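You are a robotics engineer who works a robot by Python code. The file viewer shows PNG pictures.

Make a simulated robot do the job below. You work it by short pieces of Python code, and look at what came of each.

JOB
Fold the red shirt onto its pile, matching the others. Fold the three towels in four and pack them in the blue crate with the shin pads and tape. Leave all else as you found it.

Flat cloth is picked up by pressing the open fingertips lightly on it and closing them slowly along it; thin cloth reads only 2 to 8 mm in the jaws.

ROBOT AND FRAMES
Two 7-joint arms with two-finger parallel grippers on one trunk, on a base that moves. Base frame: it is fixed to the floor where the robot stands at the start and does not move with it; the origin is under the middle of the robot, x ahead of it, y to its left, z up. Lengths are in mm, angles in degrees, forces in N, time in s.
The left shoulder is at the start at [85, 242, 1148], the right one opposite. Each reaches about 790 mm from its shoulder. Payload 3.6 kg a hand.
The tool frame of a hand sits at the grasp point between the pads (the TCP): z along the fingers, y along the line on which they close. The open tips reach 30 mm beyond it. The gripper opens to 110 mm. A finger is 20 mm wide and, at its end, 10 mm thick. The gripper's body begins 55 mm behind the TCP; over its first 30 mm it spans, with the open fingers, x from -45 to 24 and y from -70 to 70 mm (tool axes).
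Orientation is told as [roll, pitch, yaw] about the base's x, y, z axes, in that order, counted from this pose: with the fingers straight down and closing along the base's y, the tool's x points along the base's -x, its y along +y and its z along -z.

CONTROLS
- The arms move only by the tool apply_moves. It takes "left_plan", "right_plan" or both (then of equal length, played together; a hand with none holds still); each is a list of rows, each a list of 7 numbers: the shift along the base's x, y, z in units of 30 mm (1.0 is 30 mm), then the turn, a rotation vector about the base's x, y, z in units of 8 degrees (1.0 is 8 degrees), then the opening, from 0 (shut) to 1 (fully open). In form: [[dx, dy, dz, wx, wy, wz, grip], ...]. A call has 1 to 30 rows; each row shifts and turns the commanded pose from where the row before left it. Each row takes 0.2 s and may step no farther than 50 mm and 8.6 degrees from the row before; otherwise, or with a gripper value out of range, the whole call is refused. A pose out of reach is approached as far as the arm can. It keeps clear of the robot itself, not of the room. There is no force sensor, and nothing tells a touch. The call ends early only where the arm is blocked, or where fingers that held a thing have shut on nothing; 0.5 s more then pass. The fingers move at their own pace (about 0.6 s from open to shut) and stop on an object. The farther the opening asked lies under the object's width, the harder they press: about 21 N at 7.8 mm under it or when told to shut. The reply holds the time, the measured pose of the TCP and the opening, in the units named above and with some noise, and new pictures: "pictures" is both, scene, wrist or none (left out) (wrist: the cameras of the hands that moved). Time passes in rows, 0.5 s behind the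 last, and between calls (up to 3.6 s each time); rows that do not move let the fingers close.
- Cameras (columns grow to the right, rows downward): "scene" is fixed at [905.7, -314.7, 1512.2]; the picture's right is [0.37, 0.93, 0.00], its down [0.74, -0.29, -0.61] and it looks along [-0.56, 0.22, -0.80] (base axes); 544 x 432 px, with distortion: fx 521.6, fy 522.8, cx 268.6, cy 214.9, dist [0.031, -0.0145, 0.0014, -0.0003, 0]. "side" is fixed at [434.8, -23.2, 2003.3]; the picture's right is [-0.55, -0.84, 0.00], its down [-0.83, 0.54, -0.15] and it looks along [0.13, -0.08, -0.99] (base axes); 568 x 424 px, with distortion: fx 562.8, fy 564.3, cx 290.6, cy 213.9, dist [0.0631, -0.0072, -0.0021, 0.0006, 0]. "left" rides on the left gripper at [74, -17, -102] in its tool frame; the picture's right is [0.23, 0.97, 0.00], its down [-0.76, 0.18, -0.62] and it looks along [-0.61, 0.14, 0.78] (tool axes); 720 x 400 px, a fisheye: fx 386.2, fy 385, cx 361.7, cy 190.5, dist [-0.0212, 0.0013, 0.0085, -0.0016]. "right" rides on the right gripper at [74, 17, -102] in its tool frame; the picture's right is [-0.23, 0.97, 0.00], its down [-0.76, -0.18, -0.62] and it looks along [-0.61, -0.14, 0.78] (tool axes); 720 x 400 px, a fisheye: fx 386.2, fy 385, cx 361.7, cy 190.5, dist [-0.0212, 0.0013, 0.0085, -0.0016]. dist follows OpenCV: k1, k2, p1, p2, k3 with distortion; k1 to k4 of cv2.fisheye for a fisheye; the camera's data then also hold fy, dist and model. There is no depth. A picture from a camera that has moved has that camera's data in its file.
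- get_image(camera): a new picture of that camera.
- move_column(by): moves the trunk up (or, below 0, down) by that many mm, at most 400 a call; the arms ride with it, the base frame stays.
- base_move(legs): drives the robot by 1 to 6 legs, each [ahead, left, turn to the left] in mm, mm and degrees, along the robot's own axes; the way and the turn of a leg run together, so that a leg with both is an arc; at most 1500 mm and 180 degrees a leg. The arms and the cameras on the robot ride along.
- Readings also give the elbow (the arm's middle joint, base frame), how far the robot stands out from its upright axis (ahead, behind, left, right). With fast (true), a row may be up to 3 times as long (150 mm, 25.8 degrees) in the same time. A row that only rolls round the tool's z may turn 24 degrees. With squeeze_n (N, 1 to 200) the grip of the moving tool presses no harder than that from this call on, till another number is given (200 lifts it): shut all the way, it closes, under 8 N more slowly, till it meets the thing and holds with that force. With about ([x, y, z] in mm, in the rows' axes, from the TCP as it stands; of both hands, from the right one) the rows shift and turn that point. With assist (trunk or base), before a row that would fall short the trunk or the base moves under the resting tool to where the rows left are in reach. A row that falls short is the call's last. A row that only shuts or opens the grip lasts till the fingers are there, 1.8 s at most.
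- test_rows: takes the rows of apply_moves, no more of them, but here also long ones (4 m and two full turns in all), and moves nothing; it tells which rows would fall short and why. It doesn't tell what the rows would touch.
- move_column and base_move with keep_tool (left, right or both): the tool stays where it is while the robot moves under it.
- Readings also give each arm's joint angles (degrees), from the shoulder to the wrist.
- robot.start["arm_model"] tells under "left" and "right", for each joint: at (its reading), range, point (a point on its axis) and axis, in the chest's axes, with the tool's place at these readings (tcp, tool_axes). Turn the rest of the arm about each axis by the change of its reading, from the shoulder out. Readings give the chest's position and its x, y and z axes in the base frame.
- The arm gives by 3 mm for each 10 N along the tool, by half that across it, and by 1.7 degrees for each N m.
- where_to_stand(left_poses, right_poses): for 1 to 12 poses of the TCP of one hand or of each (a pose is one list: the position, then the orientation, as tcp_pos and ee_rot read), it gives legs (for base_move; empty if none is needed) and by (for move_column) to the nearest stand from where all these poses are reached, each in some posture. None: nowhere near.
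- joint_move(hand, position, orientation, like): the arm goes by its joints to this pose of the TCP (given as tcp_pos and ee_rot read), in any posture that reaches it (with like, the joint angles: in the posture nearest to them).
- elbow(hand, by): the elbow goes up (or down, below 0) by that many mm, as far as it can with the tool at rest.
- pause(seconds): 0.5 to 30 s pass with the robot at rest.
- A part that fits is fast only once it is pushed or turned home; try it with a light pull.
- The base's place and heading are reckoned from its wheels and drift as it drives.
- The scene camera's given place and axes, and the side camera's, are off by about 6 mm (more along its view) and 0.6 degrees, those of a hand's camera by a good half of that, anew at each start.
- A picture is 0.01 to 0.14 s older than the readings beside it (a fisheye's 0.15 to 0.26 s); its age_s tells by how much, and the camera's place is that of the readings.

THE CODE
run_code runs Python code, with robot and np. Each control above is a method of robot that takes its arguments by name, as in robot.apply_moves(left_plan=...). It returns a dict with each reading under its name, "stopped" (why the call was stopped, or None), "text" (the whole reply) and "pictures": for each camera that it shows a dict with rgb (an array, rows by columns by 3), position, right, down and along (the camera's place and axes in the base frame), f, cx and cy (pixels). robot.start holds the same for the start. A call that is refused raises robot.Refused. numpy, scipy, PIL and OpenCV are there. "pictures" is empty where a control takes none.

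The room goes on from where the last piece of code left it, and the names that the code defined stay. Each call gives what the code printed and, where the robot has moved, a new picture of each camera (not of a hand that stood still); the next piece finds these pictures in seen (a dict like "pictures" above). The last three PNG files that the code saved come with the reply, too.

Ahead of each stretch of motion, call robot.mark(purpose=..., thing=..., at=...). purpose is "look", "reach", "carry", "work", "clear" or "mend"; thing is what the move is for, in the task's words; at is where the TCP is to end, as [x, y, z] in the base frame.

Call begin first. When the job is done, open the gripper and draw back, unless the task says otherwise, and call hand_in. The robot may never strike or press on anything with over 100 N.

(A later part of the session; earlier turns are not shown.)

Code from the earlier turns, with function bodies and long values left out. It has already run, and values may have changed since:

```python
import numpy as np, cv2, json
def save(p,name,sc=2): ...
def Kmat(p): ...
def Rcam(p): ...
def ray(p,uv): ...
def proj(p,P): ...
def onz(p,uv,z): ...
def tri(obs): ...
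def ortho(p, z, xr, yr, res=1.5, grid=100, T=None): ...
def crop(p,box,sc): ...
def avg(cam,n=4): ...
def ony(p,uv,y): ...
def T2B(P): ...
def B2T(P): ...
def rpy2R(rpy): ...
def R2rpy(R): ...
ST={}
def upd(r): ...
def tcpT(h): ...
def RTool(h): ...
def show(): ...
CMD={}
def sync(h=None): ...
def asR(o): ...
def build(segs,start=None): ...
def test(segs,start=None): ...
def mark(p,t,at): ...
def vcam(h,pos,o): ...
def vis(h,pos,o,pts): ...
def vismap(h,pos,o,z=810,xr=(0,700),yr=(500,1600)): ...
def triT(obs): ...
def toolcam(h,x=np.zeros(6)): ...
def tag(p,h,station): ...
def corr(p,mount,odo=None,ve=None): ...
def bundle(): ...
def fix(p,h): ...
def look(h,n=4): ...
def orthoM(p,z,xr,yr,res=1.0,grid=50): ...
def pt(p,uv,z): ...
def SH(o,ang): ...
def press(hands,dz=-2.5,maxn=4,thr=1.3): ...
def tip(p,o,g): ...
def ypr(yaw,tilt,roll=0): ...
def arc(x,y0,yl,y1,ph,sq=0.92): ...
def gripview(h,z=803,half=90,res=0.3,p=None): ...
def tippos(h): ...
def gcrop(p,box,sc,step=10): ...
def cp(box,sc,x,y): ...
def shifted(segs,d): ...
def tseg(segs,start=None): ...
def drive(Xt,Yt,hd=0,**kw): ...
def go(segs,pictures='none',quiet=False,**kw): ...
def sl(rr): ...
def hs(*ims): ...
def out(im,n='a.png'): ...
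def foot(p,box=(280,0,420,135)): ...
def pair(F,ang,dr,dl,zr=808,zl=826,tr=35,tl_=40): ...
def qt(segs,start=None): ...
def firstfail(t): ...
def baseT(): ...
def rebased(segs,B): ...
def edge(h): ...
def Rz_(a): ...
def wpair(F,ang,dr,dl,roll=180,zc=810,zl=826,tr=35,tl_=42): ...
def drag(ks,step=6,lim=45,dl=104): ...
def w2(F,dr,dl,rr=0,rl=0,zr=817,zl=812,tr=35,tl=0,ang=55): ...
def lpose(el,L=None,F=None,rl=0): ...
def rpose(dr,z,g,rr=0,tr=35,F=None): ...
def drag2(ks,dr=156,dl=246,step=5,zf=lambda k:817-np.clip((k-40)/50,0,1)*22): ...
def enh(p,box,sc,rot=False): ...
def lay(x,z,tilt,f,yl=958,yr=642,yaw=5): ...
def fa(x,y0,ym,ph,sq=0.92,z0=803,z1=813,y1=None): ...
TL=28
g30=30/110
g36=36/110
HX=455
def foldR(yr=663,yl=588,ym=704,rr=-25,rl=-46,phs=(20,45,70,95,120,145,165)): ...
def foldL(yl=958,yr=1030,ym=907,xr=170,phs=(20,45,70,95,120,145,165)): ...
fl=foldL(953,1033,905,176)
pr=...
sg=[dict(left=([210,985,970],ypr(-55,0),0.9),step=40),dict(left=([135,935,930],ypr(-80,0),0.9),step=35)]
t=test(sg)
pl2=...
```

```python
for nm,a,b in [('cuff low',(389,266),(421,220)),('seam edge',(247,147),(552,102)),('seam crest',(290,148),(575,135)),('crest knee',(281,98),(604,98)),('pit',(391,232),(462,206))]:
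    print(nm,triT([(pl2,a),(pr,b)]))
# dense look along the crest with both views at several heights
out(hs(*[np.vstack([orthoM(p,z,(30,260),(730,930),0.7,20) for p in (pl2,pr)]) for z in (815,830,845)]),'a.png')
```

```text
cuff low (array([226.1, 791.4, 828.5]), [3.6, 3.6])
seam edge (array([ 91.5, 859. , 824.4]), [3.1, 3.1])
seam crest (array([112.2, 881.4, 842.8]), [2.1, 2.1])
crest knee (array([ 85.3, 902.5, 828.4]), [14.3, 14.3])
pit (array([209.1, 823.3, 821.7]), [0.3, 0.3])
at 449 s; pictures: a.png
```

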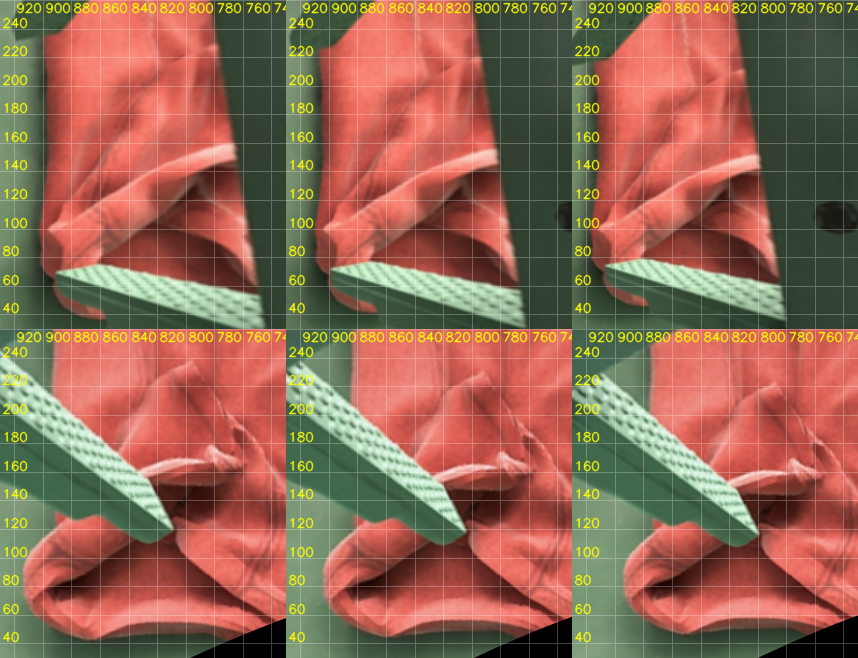

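```python
R=ypr(-68,0)
sg=[dict(left=tip([143,835,880],R,0.45),right=([150,640,1000],ypr(50,-8),0.9),step=35),dict(left=tip([146,812,860],R,42/110),step=20),dict(left=tip([146,812,830],R,42/110),step=15),dict(left=tip([146,812,830],R,0),n=5),dict(left=(None,None,0))]
pull=[dict(left=tip([132,806,836],R,0),step=10),dict(left=tip([100,796,830],ypr(-62,0,-25),0),step=12)]
print(qt(sg+pull)[:300])
t=test(sg)
if 'every row' in t:
    mark('mend','red shirt, left sleeve',sg[2]['left'][0]); go(sg)
    if ST['left_gripper_width']>1.8:
        mark('mend','red shirt, left sleeve',pull[-1]['left'][0]); go(pull)
```

```text
every row is in reach
13 rows: every row is in reach
t 453.0 stopped None baseT [-206.3  860.4] 0.2 chest [362.5, 635.0, 1151.3]
left T [146.  814.1 859.9] rpyT [  0.1  -0.2 -68.1] w 2.6 q [71.8, 4.3, -82.7, 107.4, 109.3, -128.2, 75.9] elbT [ 159. 1100. 1001.]
right T [ 149.5  641.7 1000.5] rpyT [-0.  8. 50.] w 99.1 q [96.3, 53.7, -76.1, 134.2, 150.0, -134.7, 81.9] elbT [  92.  386. 1140.]
 err left [ 0.   2.1 -0.1] [-0.1 -0.2 -0.1]
 err right [-0.5  1.7  0.5] [-0. -0. -0.]
t 454.6 stopped None baseT [-206.3  860.4] 0.2 chest [362.4, 635.1, 1151.6]
left T [111.1 804.  857.9] rpyT [-25.   -0.1 -61.8] w 2.6 q [62.1, 7.7, -73.0, 104.4, 117.4, -118.7, 68.2] elbT [ 134. 1119.  961.]
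right T [ 149.5  641.8 1000.6] rpyT [-0.  8. 50.] w 99.1 q [96.2, 53.7, -76.1, 134.2, 149.9, -134.7, 81.9] elbT [  92.  386. 1140.]
 err left [-0.1  2.   0.7] [-0.1 -0.   0.2]
at 455 s; pictures: scene, right, left, side
```

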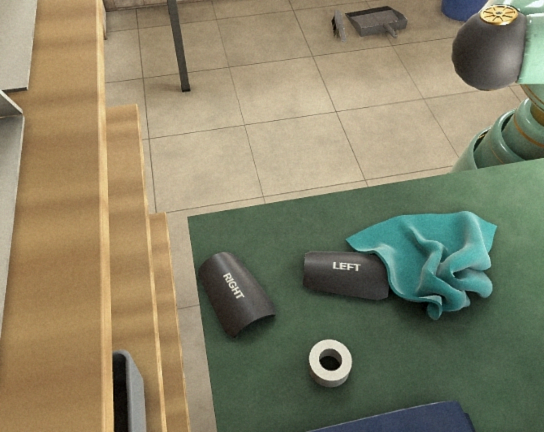

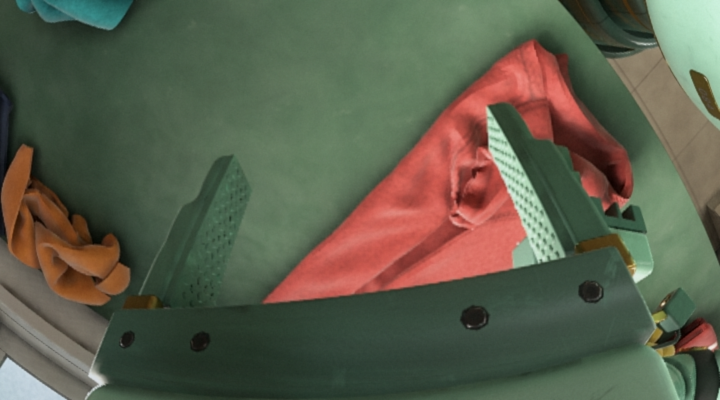

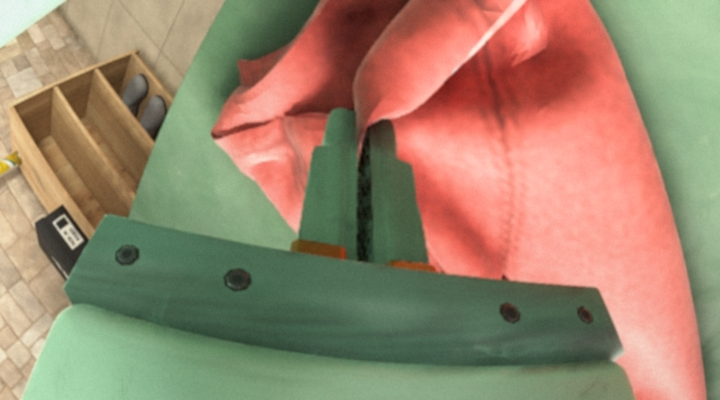

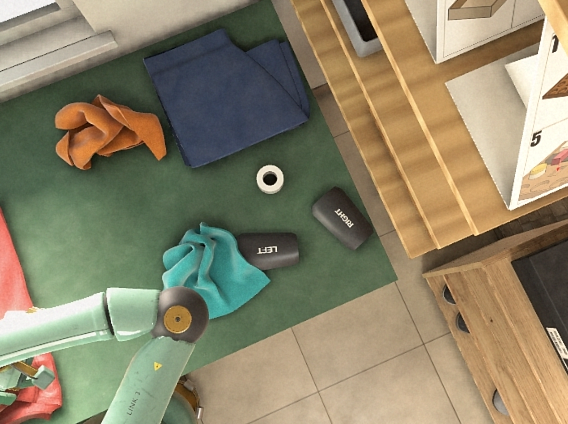

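```python
sg=[dict(left=tip([97,795,822],ypr(-62,0,0),0),n=3),dict(left=tip([95,794,822],ypr(-62,0,6),18/110),n=2),dict(left=tip([68,780,821],ypr(-62,0,6),18/110),step=11),
    dict(left=tip([66,785,870],ypr(-60,0,0),0.3),step=28),dict(left=([105,900,985],ypr(-40,-14),0.9),right=([105,700,985],ypr(40,-14),0.9),step=40)]
t=test(sg)
if 'every row' in t:
    go(sg[:3],quiet=True); mark('clear','red shirt',sg[-1]['left'][0]); go(sg[3:])
    pr=look('right',3); pl=look('left',3)
    out(hs(orthoM(pl,815,(0,300),(670,940),0.5,20),orthoM(pr,815,(0,300),(670,940),0.5,20)),'a.png')
```

```text
14 rows: left hand would fall short: row 7, 8, 9, 10, 11 (row 7: the arm would meet the robot's body; short by 10.0 mm and 0.0 degrees; another posture of the arm reaches the last pose; with assist the robot looks for a place from which the rows are in reach)
at 455 s; pictures: scene, side
```

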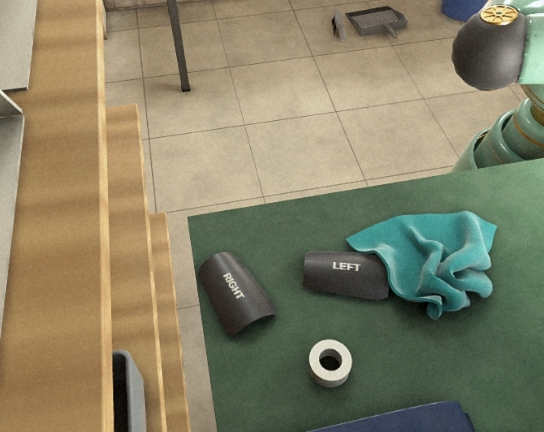

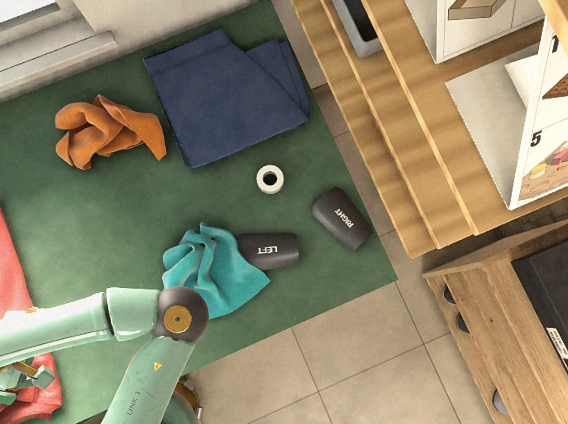

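```python
sg=[dict(left=tip([97,795,822],ypr(-62,0,-10),0),n=2),dict(left=tip([95,794,823],ypr(-62,0,-8),18/110),n=2),dict(left=tip([68,780,822],ypr(-62,0,-12),18/110),step=11),
    dict(left=tip([70,790,870],ypr(-60,0,-14),0.3),step=28),dict(left=([110,910,985],ypr(-40,-14),0.9),right=([110,700,985],ypr(40,-14),0.9),step=40)]
t=test(sg)
if 'every row' in t:
    go(sg[:3],quiet=True); mark('clear','red shirt',sg[-1]['left'][0]); go(sg[3:])
    pr=look('right',3); pl=look('left',3)
    out(hs(orthoM(pl,815,(0,300),(670,940),0.5,20),orthoM(pr,815,(0,300),(670,940),0.5,20)),'a.png')
```

```text
13 rows: every row is in reach
t 458.9 stopped None baseT [-206.3  860.3] 0.2 chest [362.3, 634.7, 1151.8]
left T [110.1 911.7 985.7] rpyT [ -0.2  13.8 -40. ] w 99.4 q [100.1, 17.1, -85.4, 121.9, 147.9, -123.7, 109.3] elbT [ 189. 1169. 1149.]
right T [109.1 701.5 984.9] rpyT [ 0.1 14.1 40. ] w 99.1 q [100.0, 40.0, -84.8, 135.1, 150.2, -127.0, 101.9] elbT [ 141.  443. 1149.]
 err left [0.1 1.7 0.7] [-0.3 -0.   0. ]
 err right [-0.9  1.5 -0.1] [ 0.   0.1 -0. ]
at 459 s; pictures: scene, right, left, side, a.png
```

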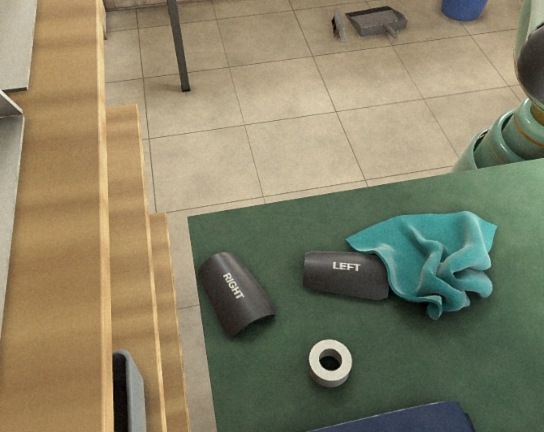

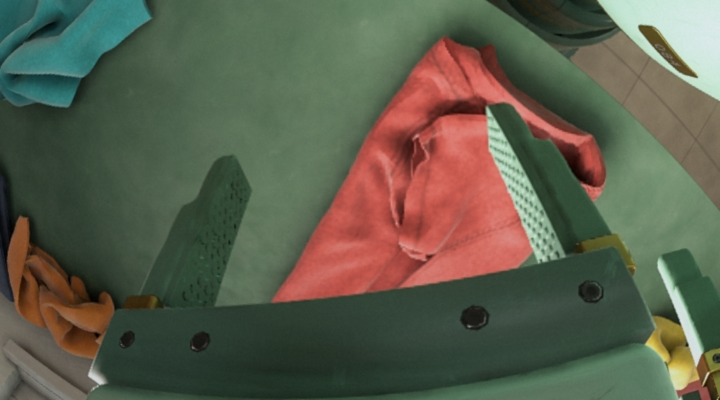

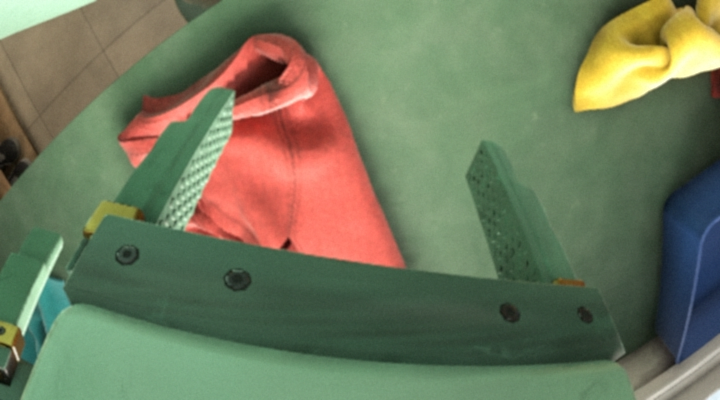

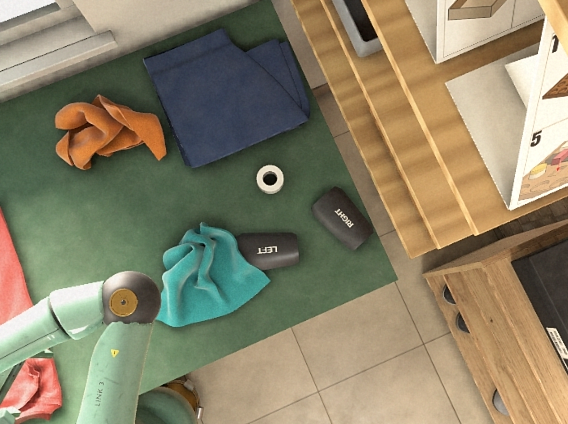

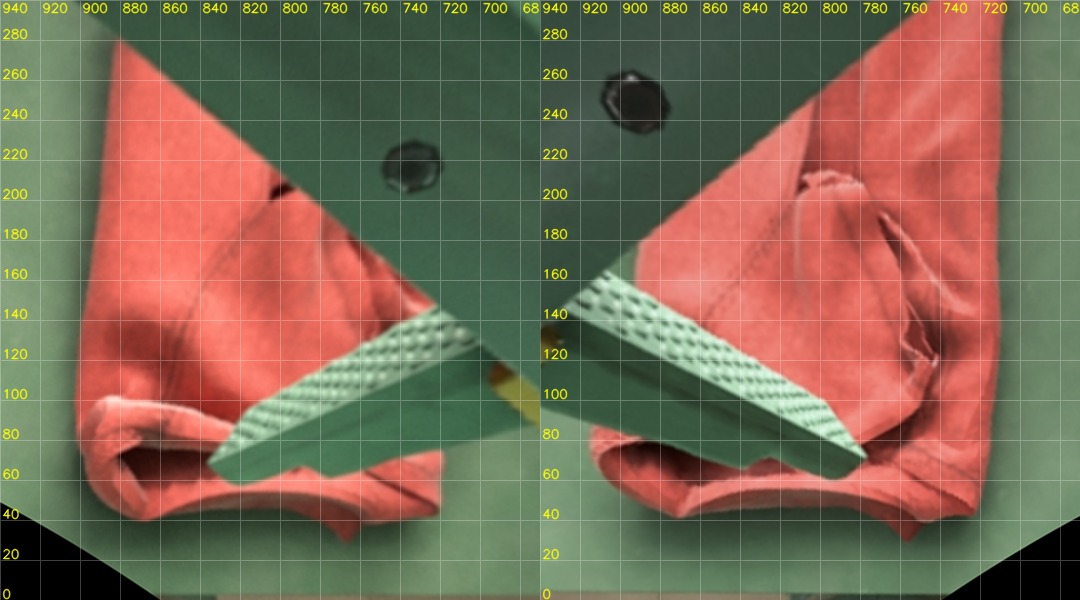

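```python
sg=[dict(left=([215,880,950],ypr(-10,0),0.7),right=([130,640,930],ypr(65,5),0.9),step=35)]
t=test(sg)
if 'every row' in t:
    mark('mend','red shirt, left flap',[255,820,840]); go(sg)
    pr2=look('right',3); pl2=look('left',3)
    out(hs(orthoM(pl2,810,(160,520),(670,940),0.6,20),orthoM(pr2,812,(0,360),(670,940),0.6,20)),'a.png'); out(gcrop(pr2,(380,60,640,290),3,20),'b.png')
```

```text
4 rows: every row is in reach
t 460.3 stopped None baseT [-206.3  860.4] 0.2 chest [362.4, 635.2, 1151.8]
left T [215.2 881.9 950.5] rpyT [-0.1  0.2 -9.8] w 77.3 q [94.0, 17.2, -84.6, 108.0, 124.7, -117.0, 119.7] elbT [ 188. 1170. 1117.]
right T [131.6 642.  929.5] rpyT [ 0.1 -4.8 65.1] w 99.1 q [66.4, 61.9, -60.3, 143.9, 119.7, -119.6, 52.5] elbT [  33.  358. 1066.]
 err left [0.2 1.9 0.5] [-0.1  0.2  0.2]
 err right [ 1.6  2.  -0.5] [-0.1  0.2  0.1]
at 460 s; pictures: scene, right, left, side, a.png, b.png
```

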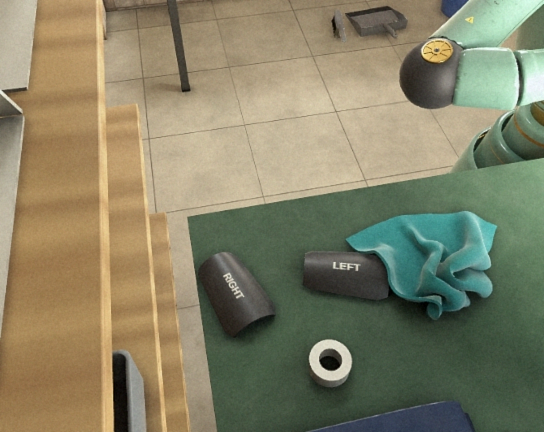

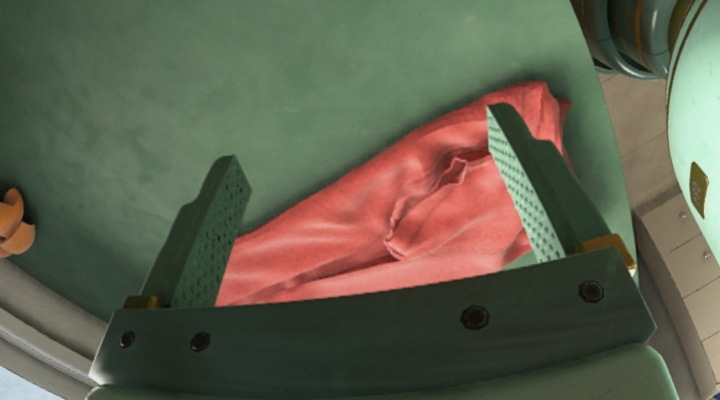

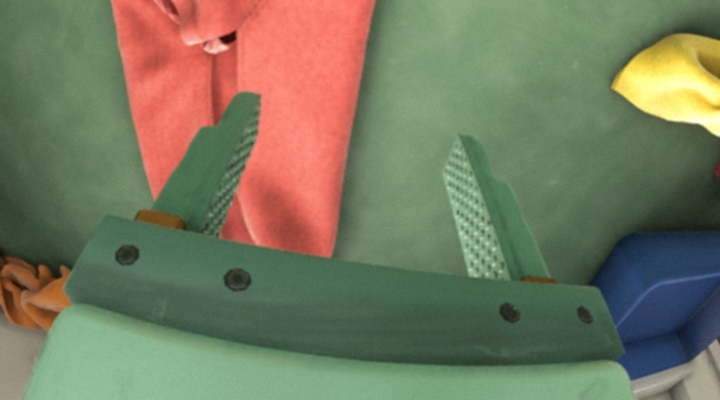

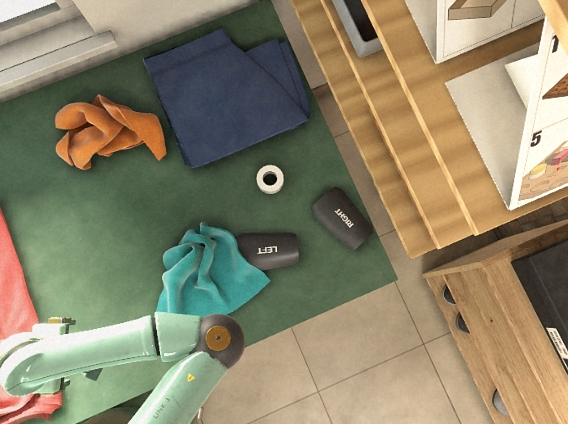

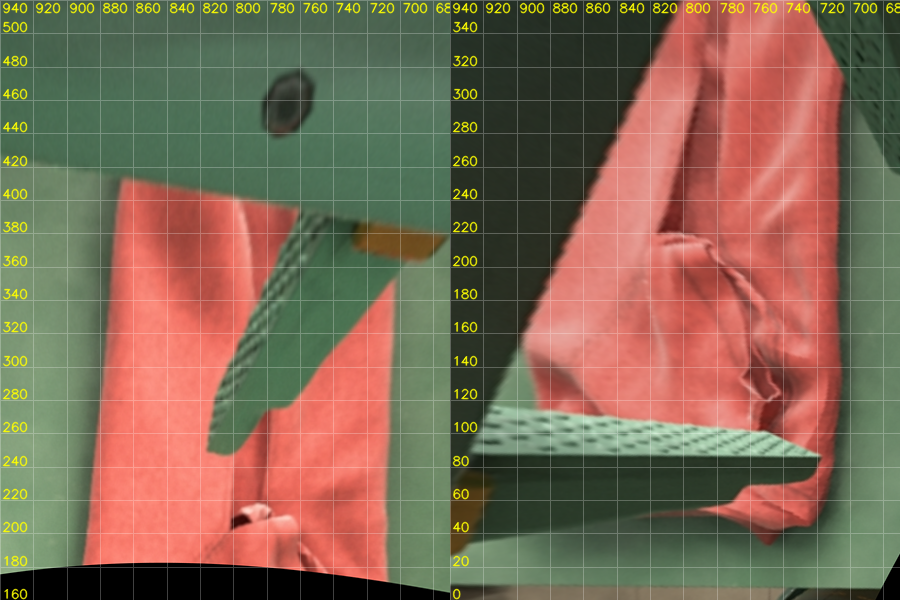

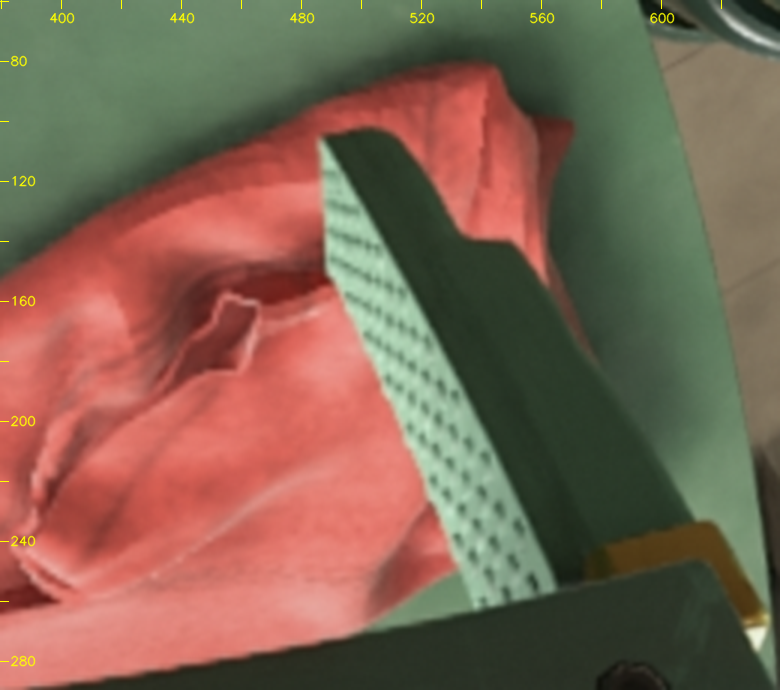

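```python
sg=[dict(left=tip([385,865,880],ypr(0,8),0.4),step=38)]
t=test(sg)
if 'every row' in t:
    mark('mend','red shirt, left fold',[420,860,832]); go(sg)
    pl2=look('left',3)
    out(orthoM(pl2,810,(340,560),(670,940),0.4,20),'a.png')
```

```text
5 rows: every row is in reach
t 461.8 stopped None baseT [-206.3  860.4] 0.2 chest [362.1, 634.9, 1152.1]
left T [385.9 867.4 910.2] rpyT [-0.1 -7.6 -0.2] w 44.4 q [87.4, 4.4, -77.9, 65.8, 102.8, -110.3, 94.5] elbT [ 190. 1101. 1085.]
right T [131.5 642.2 929.7] rpyT [ 0.  -4.8 65. ] w 99.1 q [66.5, 61.8, -60.4, 143.9, 119.7, -119.7, 52.6] elbT [  33.  358. 1066.]
 err left [-0.1  2.4 -0.2] [-0.1  0.4 -0.2]
at 462 s; pictures: scene, left, side, a.png
```

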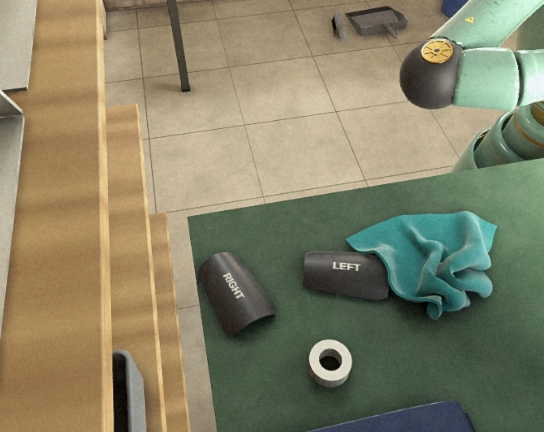

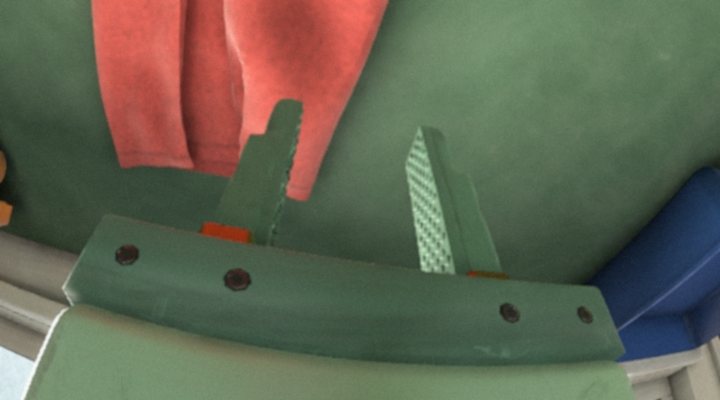

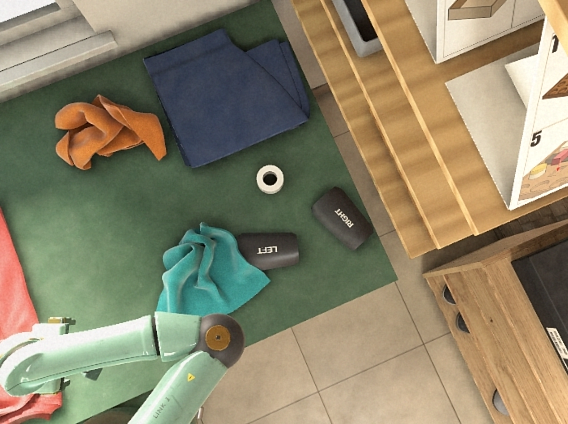

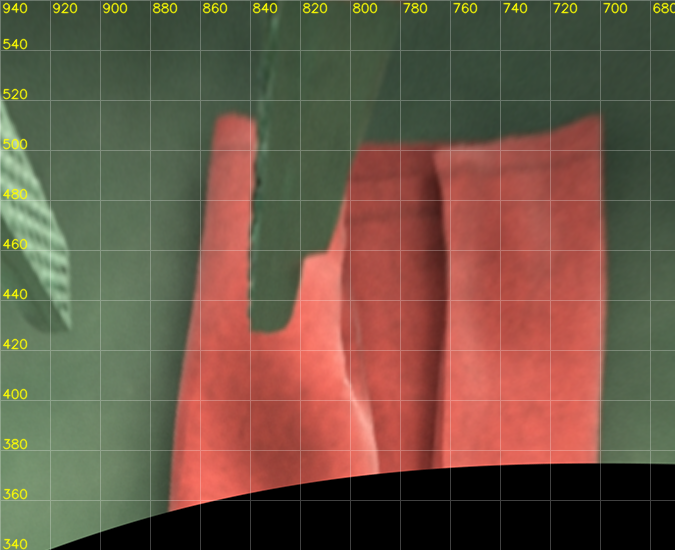

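```python
pr2=look('right',5); pl2=look('left',5)
out(np.vstack([gcrop(pr2,(200,220,420,320),4,20),enh(pr2,(200,220,420,320),4)]),'a.png')
out(hs(gcrop(pl2,(150,0,400,220),2.5,20),enh(pl2,(150,0,400,220),2.5)),'b.png')
```

```text
at 462 s; pictures: a.png, b.png
```

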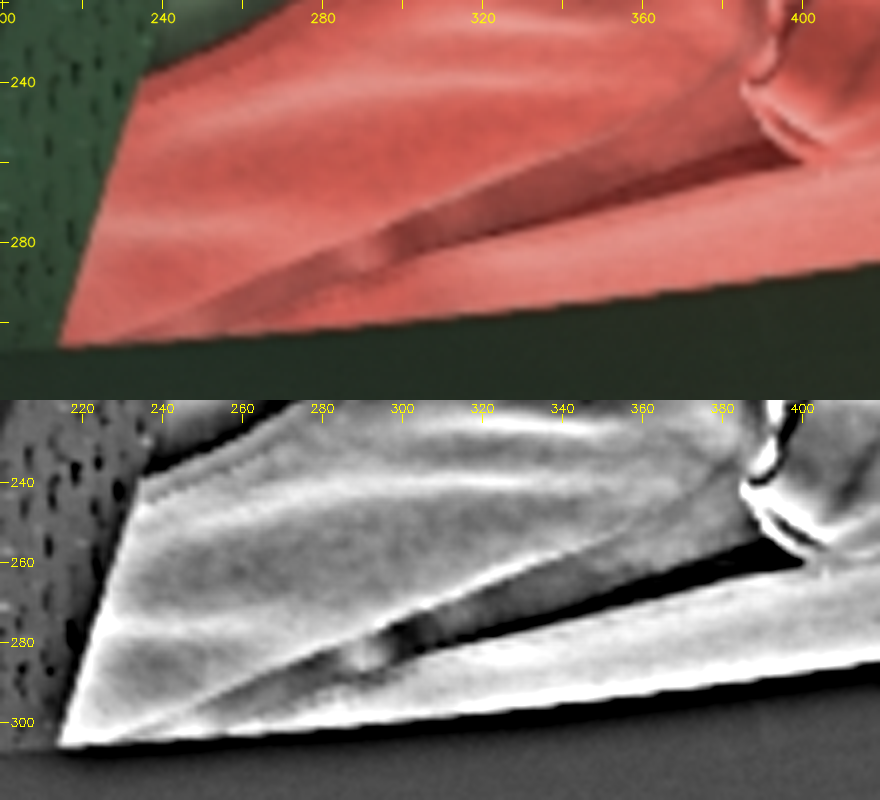

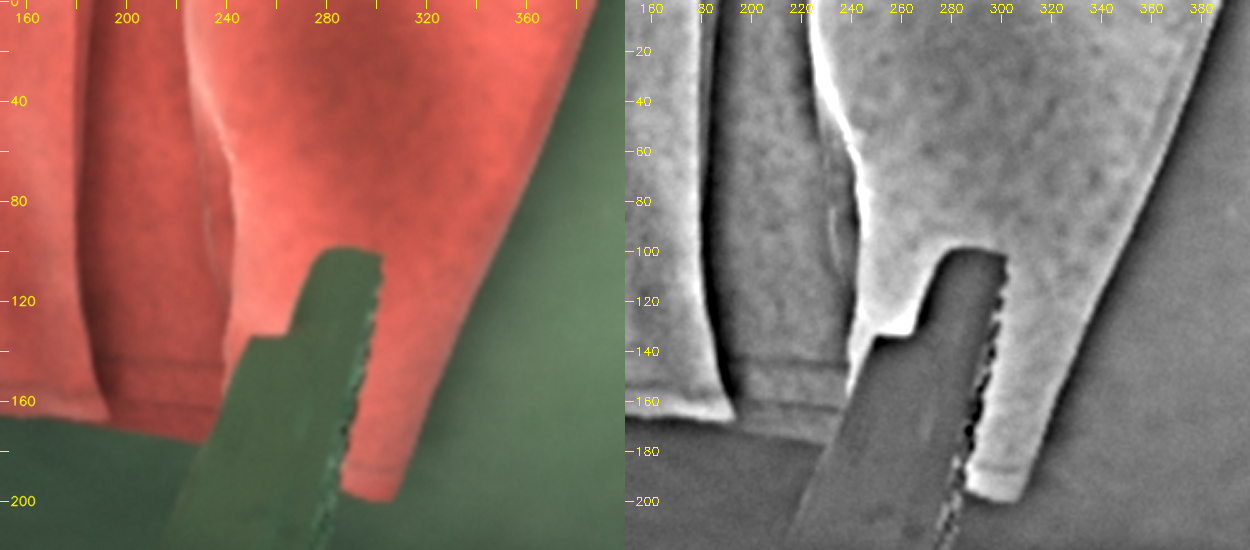

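```python
R=ypr(0,18)
sg=[dict(left=tip([420,808,845],R,34/110),step=30),dict(left=tip([424,807,808],R,34/110),step=14),dict(left=tip([424,807,808],R,0),n=5),dict(left=(None,None,0))]
mv=[dict(left=tip([425,815,838],R,0),step=16),dict(left=tip([426,838,858],R,0),step=16),dict(left=tip([427,866,846],R,0),step=15),dict(left=tip([427,882,822],R,0),step=14)]
print(qt(sg+mv)[:300])
mark('mend','red shirt, left flap',sg[1]['left'][0]); go(sg)
if ST['left_gripper_width']>1.8:
    mark('mend','red shirt, left flap',mv[-1]['left'][0]); go(mv)
```

```text
every row is in reach
t 465.6 stopped None baseT [-206.3  860.4] 0.2 chest [362.1, 634.9, 1152.1]
left T [423.6 809.2 839.8] rpyT [  0.2 -18.   -0. ] w 3.6 q [81.8, -10.4, -81.0, 43.0, 79.7, -88.7, 81.6] elbT [ 170. 1020. 1057.]
right T [131.4 642.1 929.6] rpyT [ 0.  -4.8 65. ] w 99.1 q [66.4, 61.8, -60.4, 143.8, 119.7, -119.7, 52.6] elbT [  33.  358. 1066.]
 err left [-0.2  2.2  0.3] [0.2 0.  0.1]
t 468.0 stopped None baseT [-206.3  860.4] 0.2 chest [362.2, 635.0, 1152.0]
left T [427.  884.2 853.3] rpyT [  0.  -18.    0.1] w 3.4 q [80.8, 5.0, -78.2, 61.8, 81.7, -94.5, 84.8] elbT [ 180. 1103. 1049.]
right T [131.5 642.2 929.6] rpyT [ 0.  -4.8 65. ] w 99.1 q [66.5, 61.8, -60.4, 143.8, 119.7, -119.7, 52.6] elbT [  33.  358. 1066.]
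 err left [ 0.3  2.2 -0.2] [-0.  -0.   0.1]
at 468 s; pictures: scene, left, side
```

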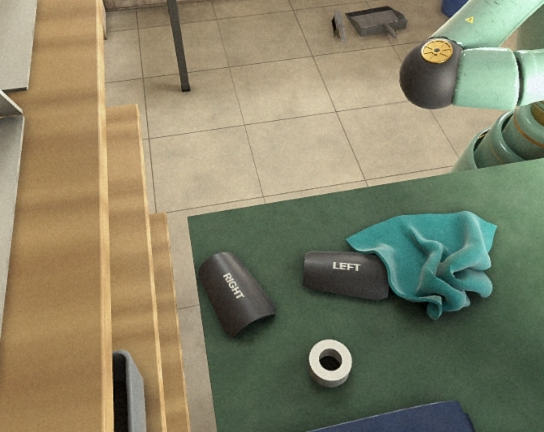

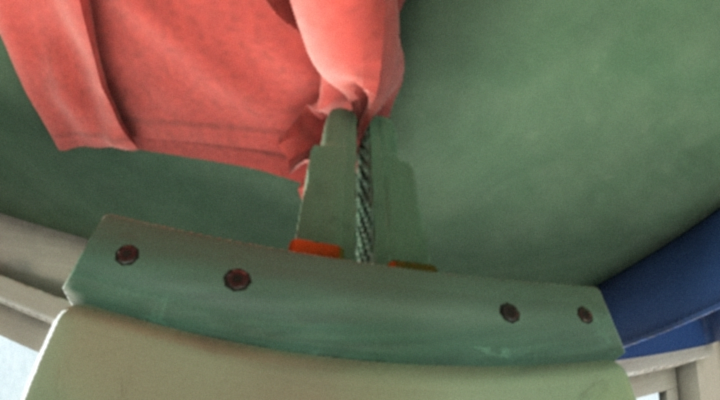

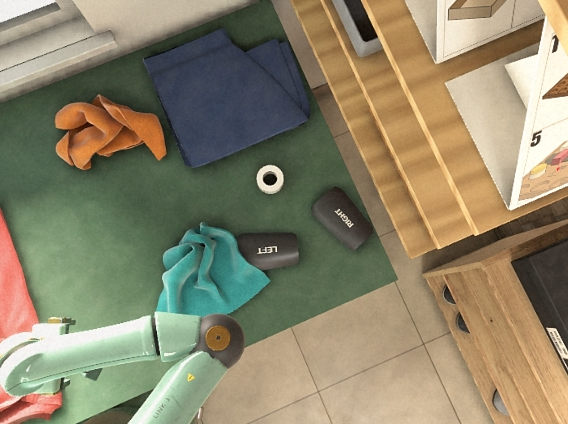

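```python
sg=[dict(left=tip([427,883,813],R,0),n=1),dict(left=tip([427,864,812],R,44/110),n=4),dict(left=tip([422,862,860],R,46/110),step=26),dict(left=([300,860,1000],ypr(-8,0),0.9),step=42)]
t=test(sg)
if 'every row' in t:
    go(sg[:2],quiet=True); mark('clear','red shirt',sg[-1]['left'][0]); go(sg[2:])
    pl2=look('left',3); pr2=look('right',3)
    out(hs(orthoM(pl2,810,(200,560),(670,940),0.6,20),orthoM(pr2,812,(0,360),(670,940),0.6,20)),'a.png')
```

```text
11 rows: every row is in reach
t 471.1 stopped None baseT [-206.3  860.4] 0.2 chest [362.6, 635.1, 1151.6]
left T [ 299.8  862.2 1000.4] rpyT [ 0.  -0.3 -8. ] w 98.4 q [98.9, 9.7, -80.1, 84.8, 130.1, -123.4, 109.5] elbT [ 195. 1129. 1145.]
right T [131.5 642.2 929.5] rpyT [ 0.1 -4.8 65. ] w 99.1 q [66.6, 61.8, -60.4, 143.9, 119.8, -119.7, 52.7] elbT [  33.  358. 1066.]
 err left [-0.2  2.2  0.4] [-0.  -0.3  0. ]
at 471 s; pictures: scene, left, side, a.png
```

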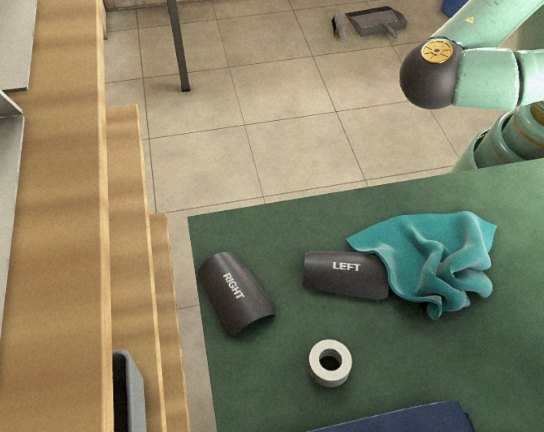

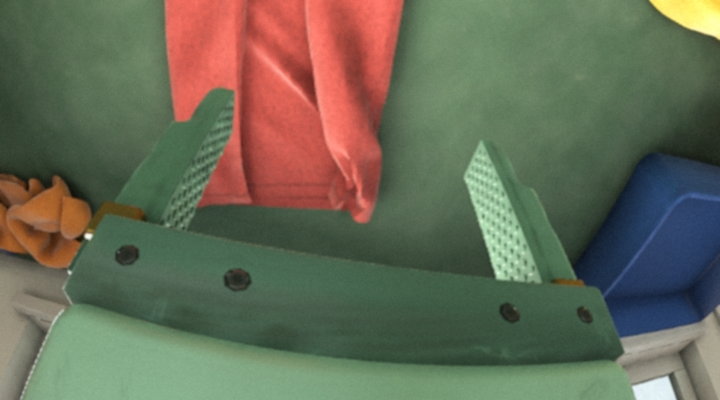

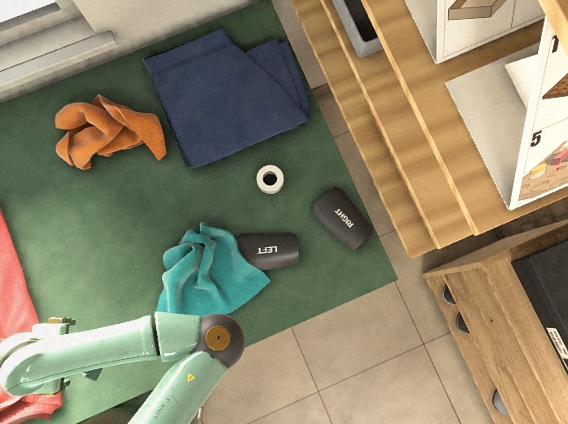

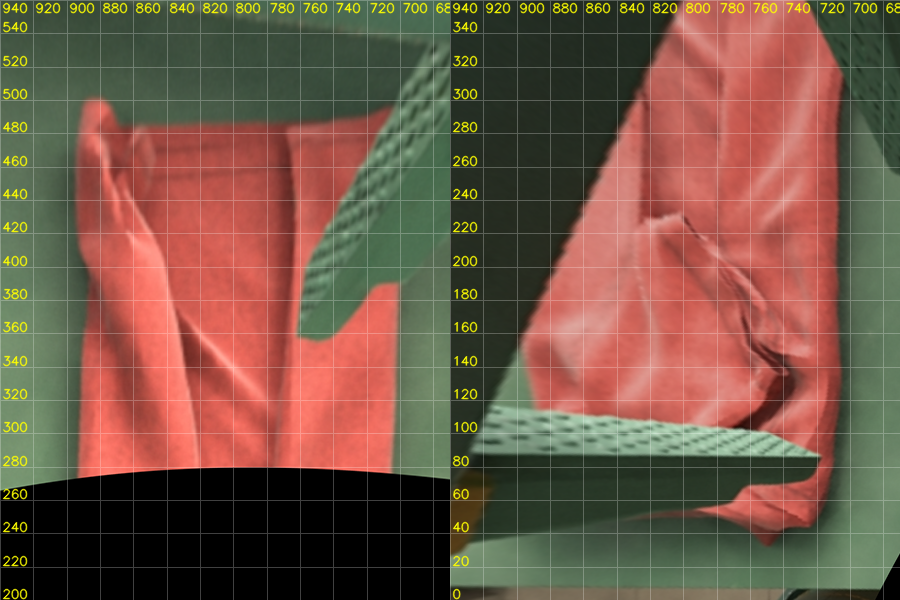

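```python
sg=[dict(left=tip([440,845,868],ypr(0,12),0.36),step=40)]
t=test(sg)
if 'every row' in t:
    mark('mend','red shirt, left hem corner',[465,860,835]); go(sg)
    pl3=look('left',5)
    out(hs(gcrop(pl3,(280,20,480,200),3,20),enh(pl3,(280,20,480,200),3)),'a.png'); out(hs(gcrop(pl2,(310,120,400,230),5,20),enh(pl2,(310,120,400,230),5)),'b.png')
```

```text
5 rows: every row is in reach
t 472.5 stopped None baseT [-206.3  860.4] 0.2 chest [362.4, 635.1, 1151.6]
left T [441.9 847.3 899.5] rpyT [ -0.2 -11.6   0.1] w 39.4 q [88.4, -7.5, -75.6, 40.2, 92.5, -99.5, 77.1] elbT [ 184. 1036. 1092.]
right T [131.4 642.3 929.7] rpyT [ 0.  -4.8 65. ] w 99.1 q [66.6, 61.8, -60.4, 143.9, 119.9, -119.7, 52.7] elbT [  33.  358. 1066.]
 err left [0.4 2.3 0.5] [-0.2  0.4  0.1]
at 472 s; pictures: scene, left, side, a.png, b.png
```

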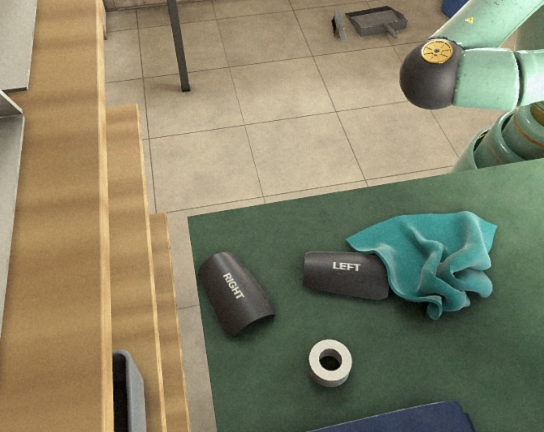

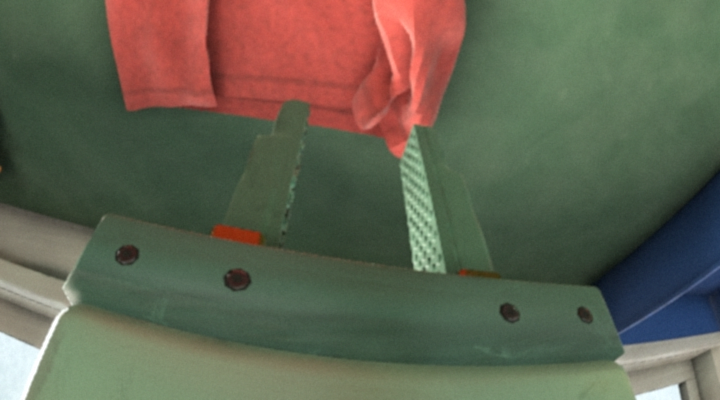

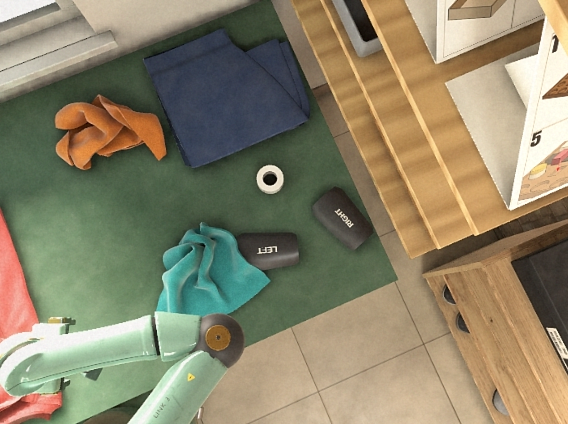

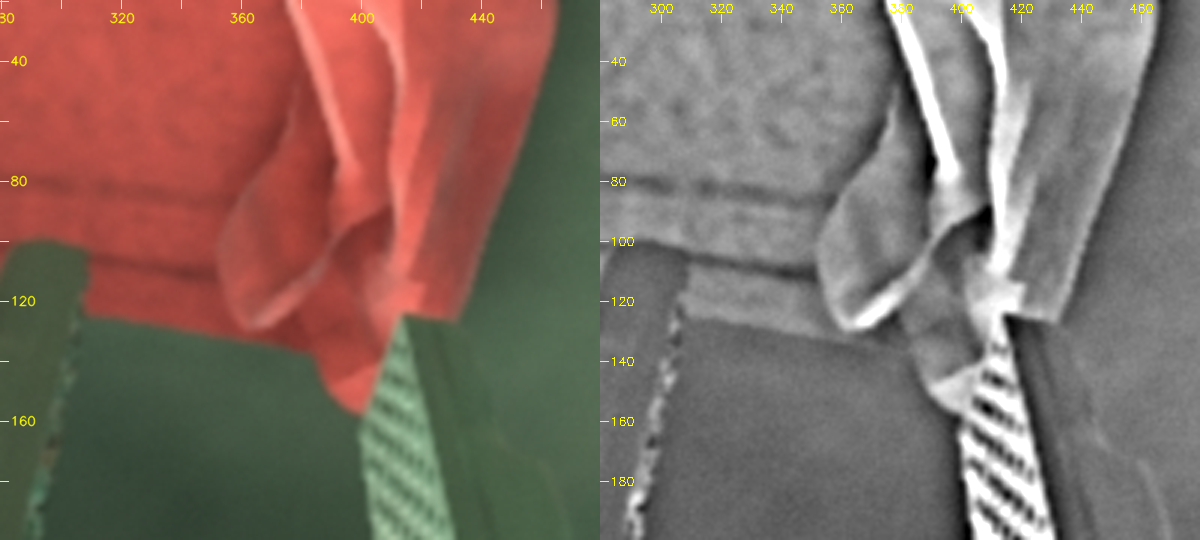

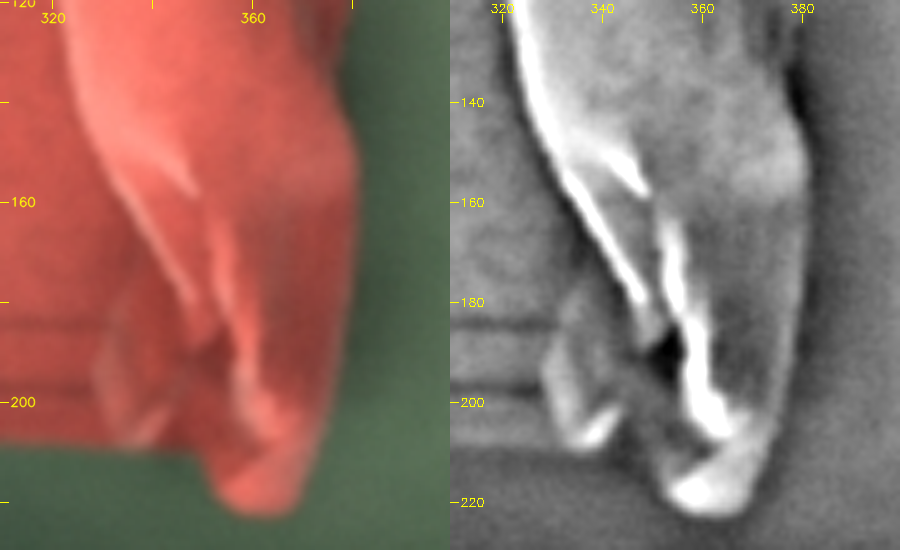

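```python
for nm,a,b in [('lobe tip',(336,208),(364,128)),('lobe side',(329,191),(354,103)),('crest',(349,183),(396,78)),('far tip',(357,220),(397,155)),('hem',(320,209),(340,130))]:
    print(nm,triT([(pl2,a),(pl3,b)]))
```

```text
lobe tip (array([486.4, 856.7, 813.1]), [4.8, 4.8])
lobe side (array([492.8, 849.3, 780.9]), [6.5, 6.5])
crest (array([462.6, 868.3, 796.4]), [2.1, 2.1])
far tip (array([487. , 877. , 828.8]), [5.1, 5.1])
hem (array([468.3, 841.6, 838. ]), [5.9, 5.9])
at 472 s; pictures: none, as the robot has not moved
```

```python
YL,YR=868,738
def hf(x,z,roll=0,g=0,tl=14,yl=None,yr=None):
    return dict(left=tip([x,YL if yl is None else yl,z],ypr(-90,tl,roll),g),right=tip([x,YR if yr is None else yr,z],ypr(90,tl,-roll),g))
def harc(ph,x0=68,x1=468,sq=0.9):
    c=(x0+x1)/2; r=(x1-x0)/2
    return c-r*np.cos(np.radians(ph)),803+sq*r*np.sin(np.radians(ph))+25*ph/180
A=[dict(left=([150,925,960],ypr(-80,5),0.4),right=([140,720,960],ypr(80,5),0.4)),hf(55,860,0,0.36),hf(52,803,0,0.36),hf(68,803)]+[hf(*harc(ph)) for ph in (15,35,55,80)]
B_=[hf(*harc(ph),roll=r) for ph,r in ((100,0),(120,0),(140,0),(160,0),(178,0))]
for bx in (-240,-255,-270): print(bx,qt(rebased(A,(bx,803,0)))[:200])
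for rl in (0,-10):
    B_=[hf(*harc(ph),roll=r) for ph,r in ((100,0),(120,0),(140,0),(160,-rl/2),(178,-rl))]+[hf(495,828,-rl)]
    print(rl,qt(rebased(A[:1]+B_,(-187,803,0)))[:200])
```

```text
-240 every row is in reach
-255 every row is in reach
-270 every row is in reach
0 left hand would fall short: row 7 (row 7: the arm is stretched; short by 13.0 mm and 0.0 degrees; the last pose is in reach with the trunk moved by -150.0 mm; with assist the robot looks for a place f
-10 every row is in reach
at 472 s; pictures: scene, side
```

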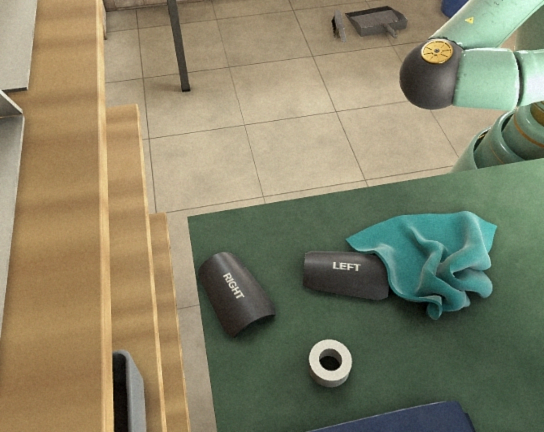

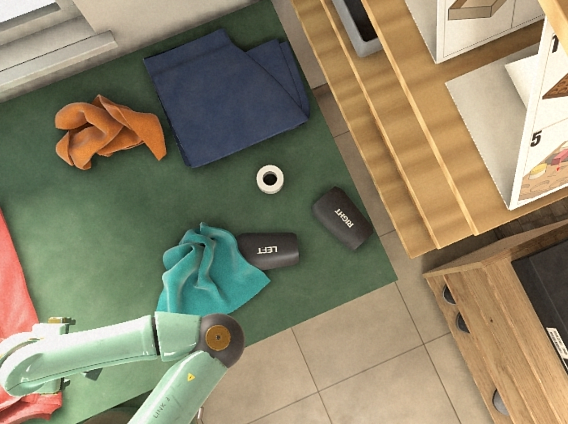

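```python
mark('reach','red shirt, neck end',hf(52,803)['left'][0])
sg=[dict(left=([330,900,950],ypr(-30,8),0.4),step=45),dict(left=([140,935,945],ypr(-80,8),0.4),right=([130,765,945],ypr(80,8),0.4),step=45)]
t=test(sg)
if 'every row' in t:
    go(sg,quiet=True); drive(-245,803)
    pre=[dict(hf(58,868,0,0.36,yl=880,yr=725),step=30)]
    t=test(pre)
    if 'every row' in t:
        go(pre); pl=look('left',4); pr=look('right',4)
        out(hs(orthoM(pl,812,(0,160),(770,930),0.3,20),orthoM(pr,812,(0,160),(680,840),0.3,20)),'a.png')
```

```text
10 rows: every row is in reach
t 477.1 stopped None baseT [-240.   805.9] -0.2 chest [313.6, 585.1, 1152.1]
left T [101.1 879.3 946.2] rpyT [ -0.2  -8.1 -79.7] w 42.2 q [81.1, 31.5, -74.1, 133.7, 120.2, -120.4, 59.7] elbT [ 111. 1187. 1063.]
right T [ 90.2 708.3 944.5] rpyT [ 0.1 -8.1 79.8] w 43.7 q [76.5, 35.4, -69.9, 138.3, 122.1, -124.8, 61.3] elbT [  96.  406. 1049.]
3 rows: every row is in reach
t 478.6 stopped None baseT [-239.9  806.2] -0.2 chest [314.2, 585.6, 1152.1]
left T [ 58.  878.8 899.4] rpyT [ -0.1 -14.  -89.8] w 39.4 q [66.1, 34.6, -73.2, 141.3, 105.6, -116.5, 47.6] elbT [  74. 1201. 1002.]
right T [ 57.9 727.3 899.1] rpyT [  0.  -14.   89.9] w 40.8 q [61.5, 34.7, -68.7, 142.0, 107.4, -121.5, 48.4] elbT [ 64. 409. 986.]
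 err left [-0.   0.4  0.1] [-0.   0.1  0.2]
 err right [-0.1  0.6 -0.2] [-0.   0.  -0.1]
at 479 s; pictures: scene, right, left, side, a.png
```

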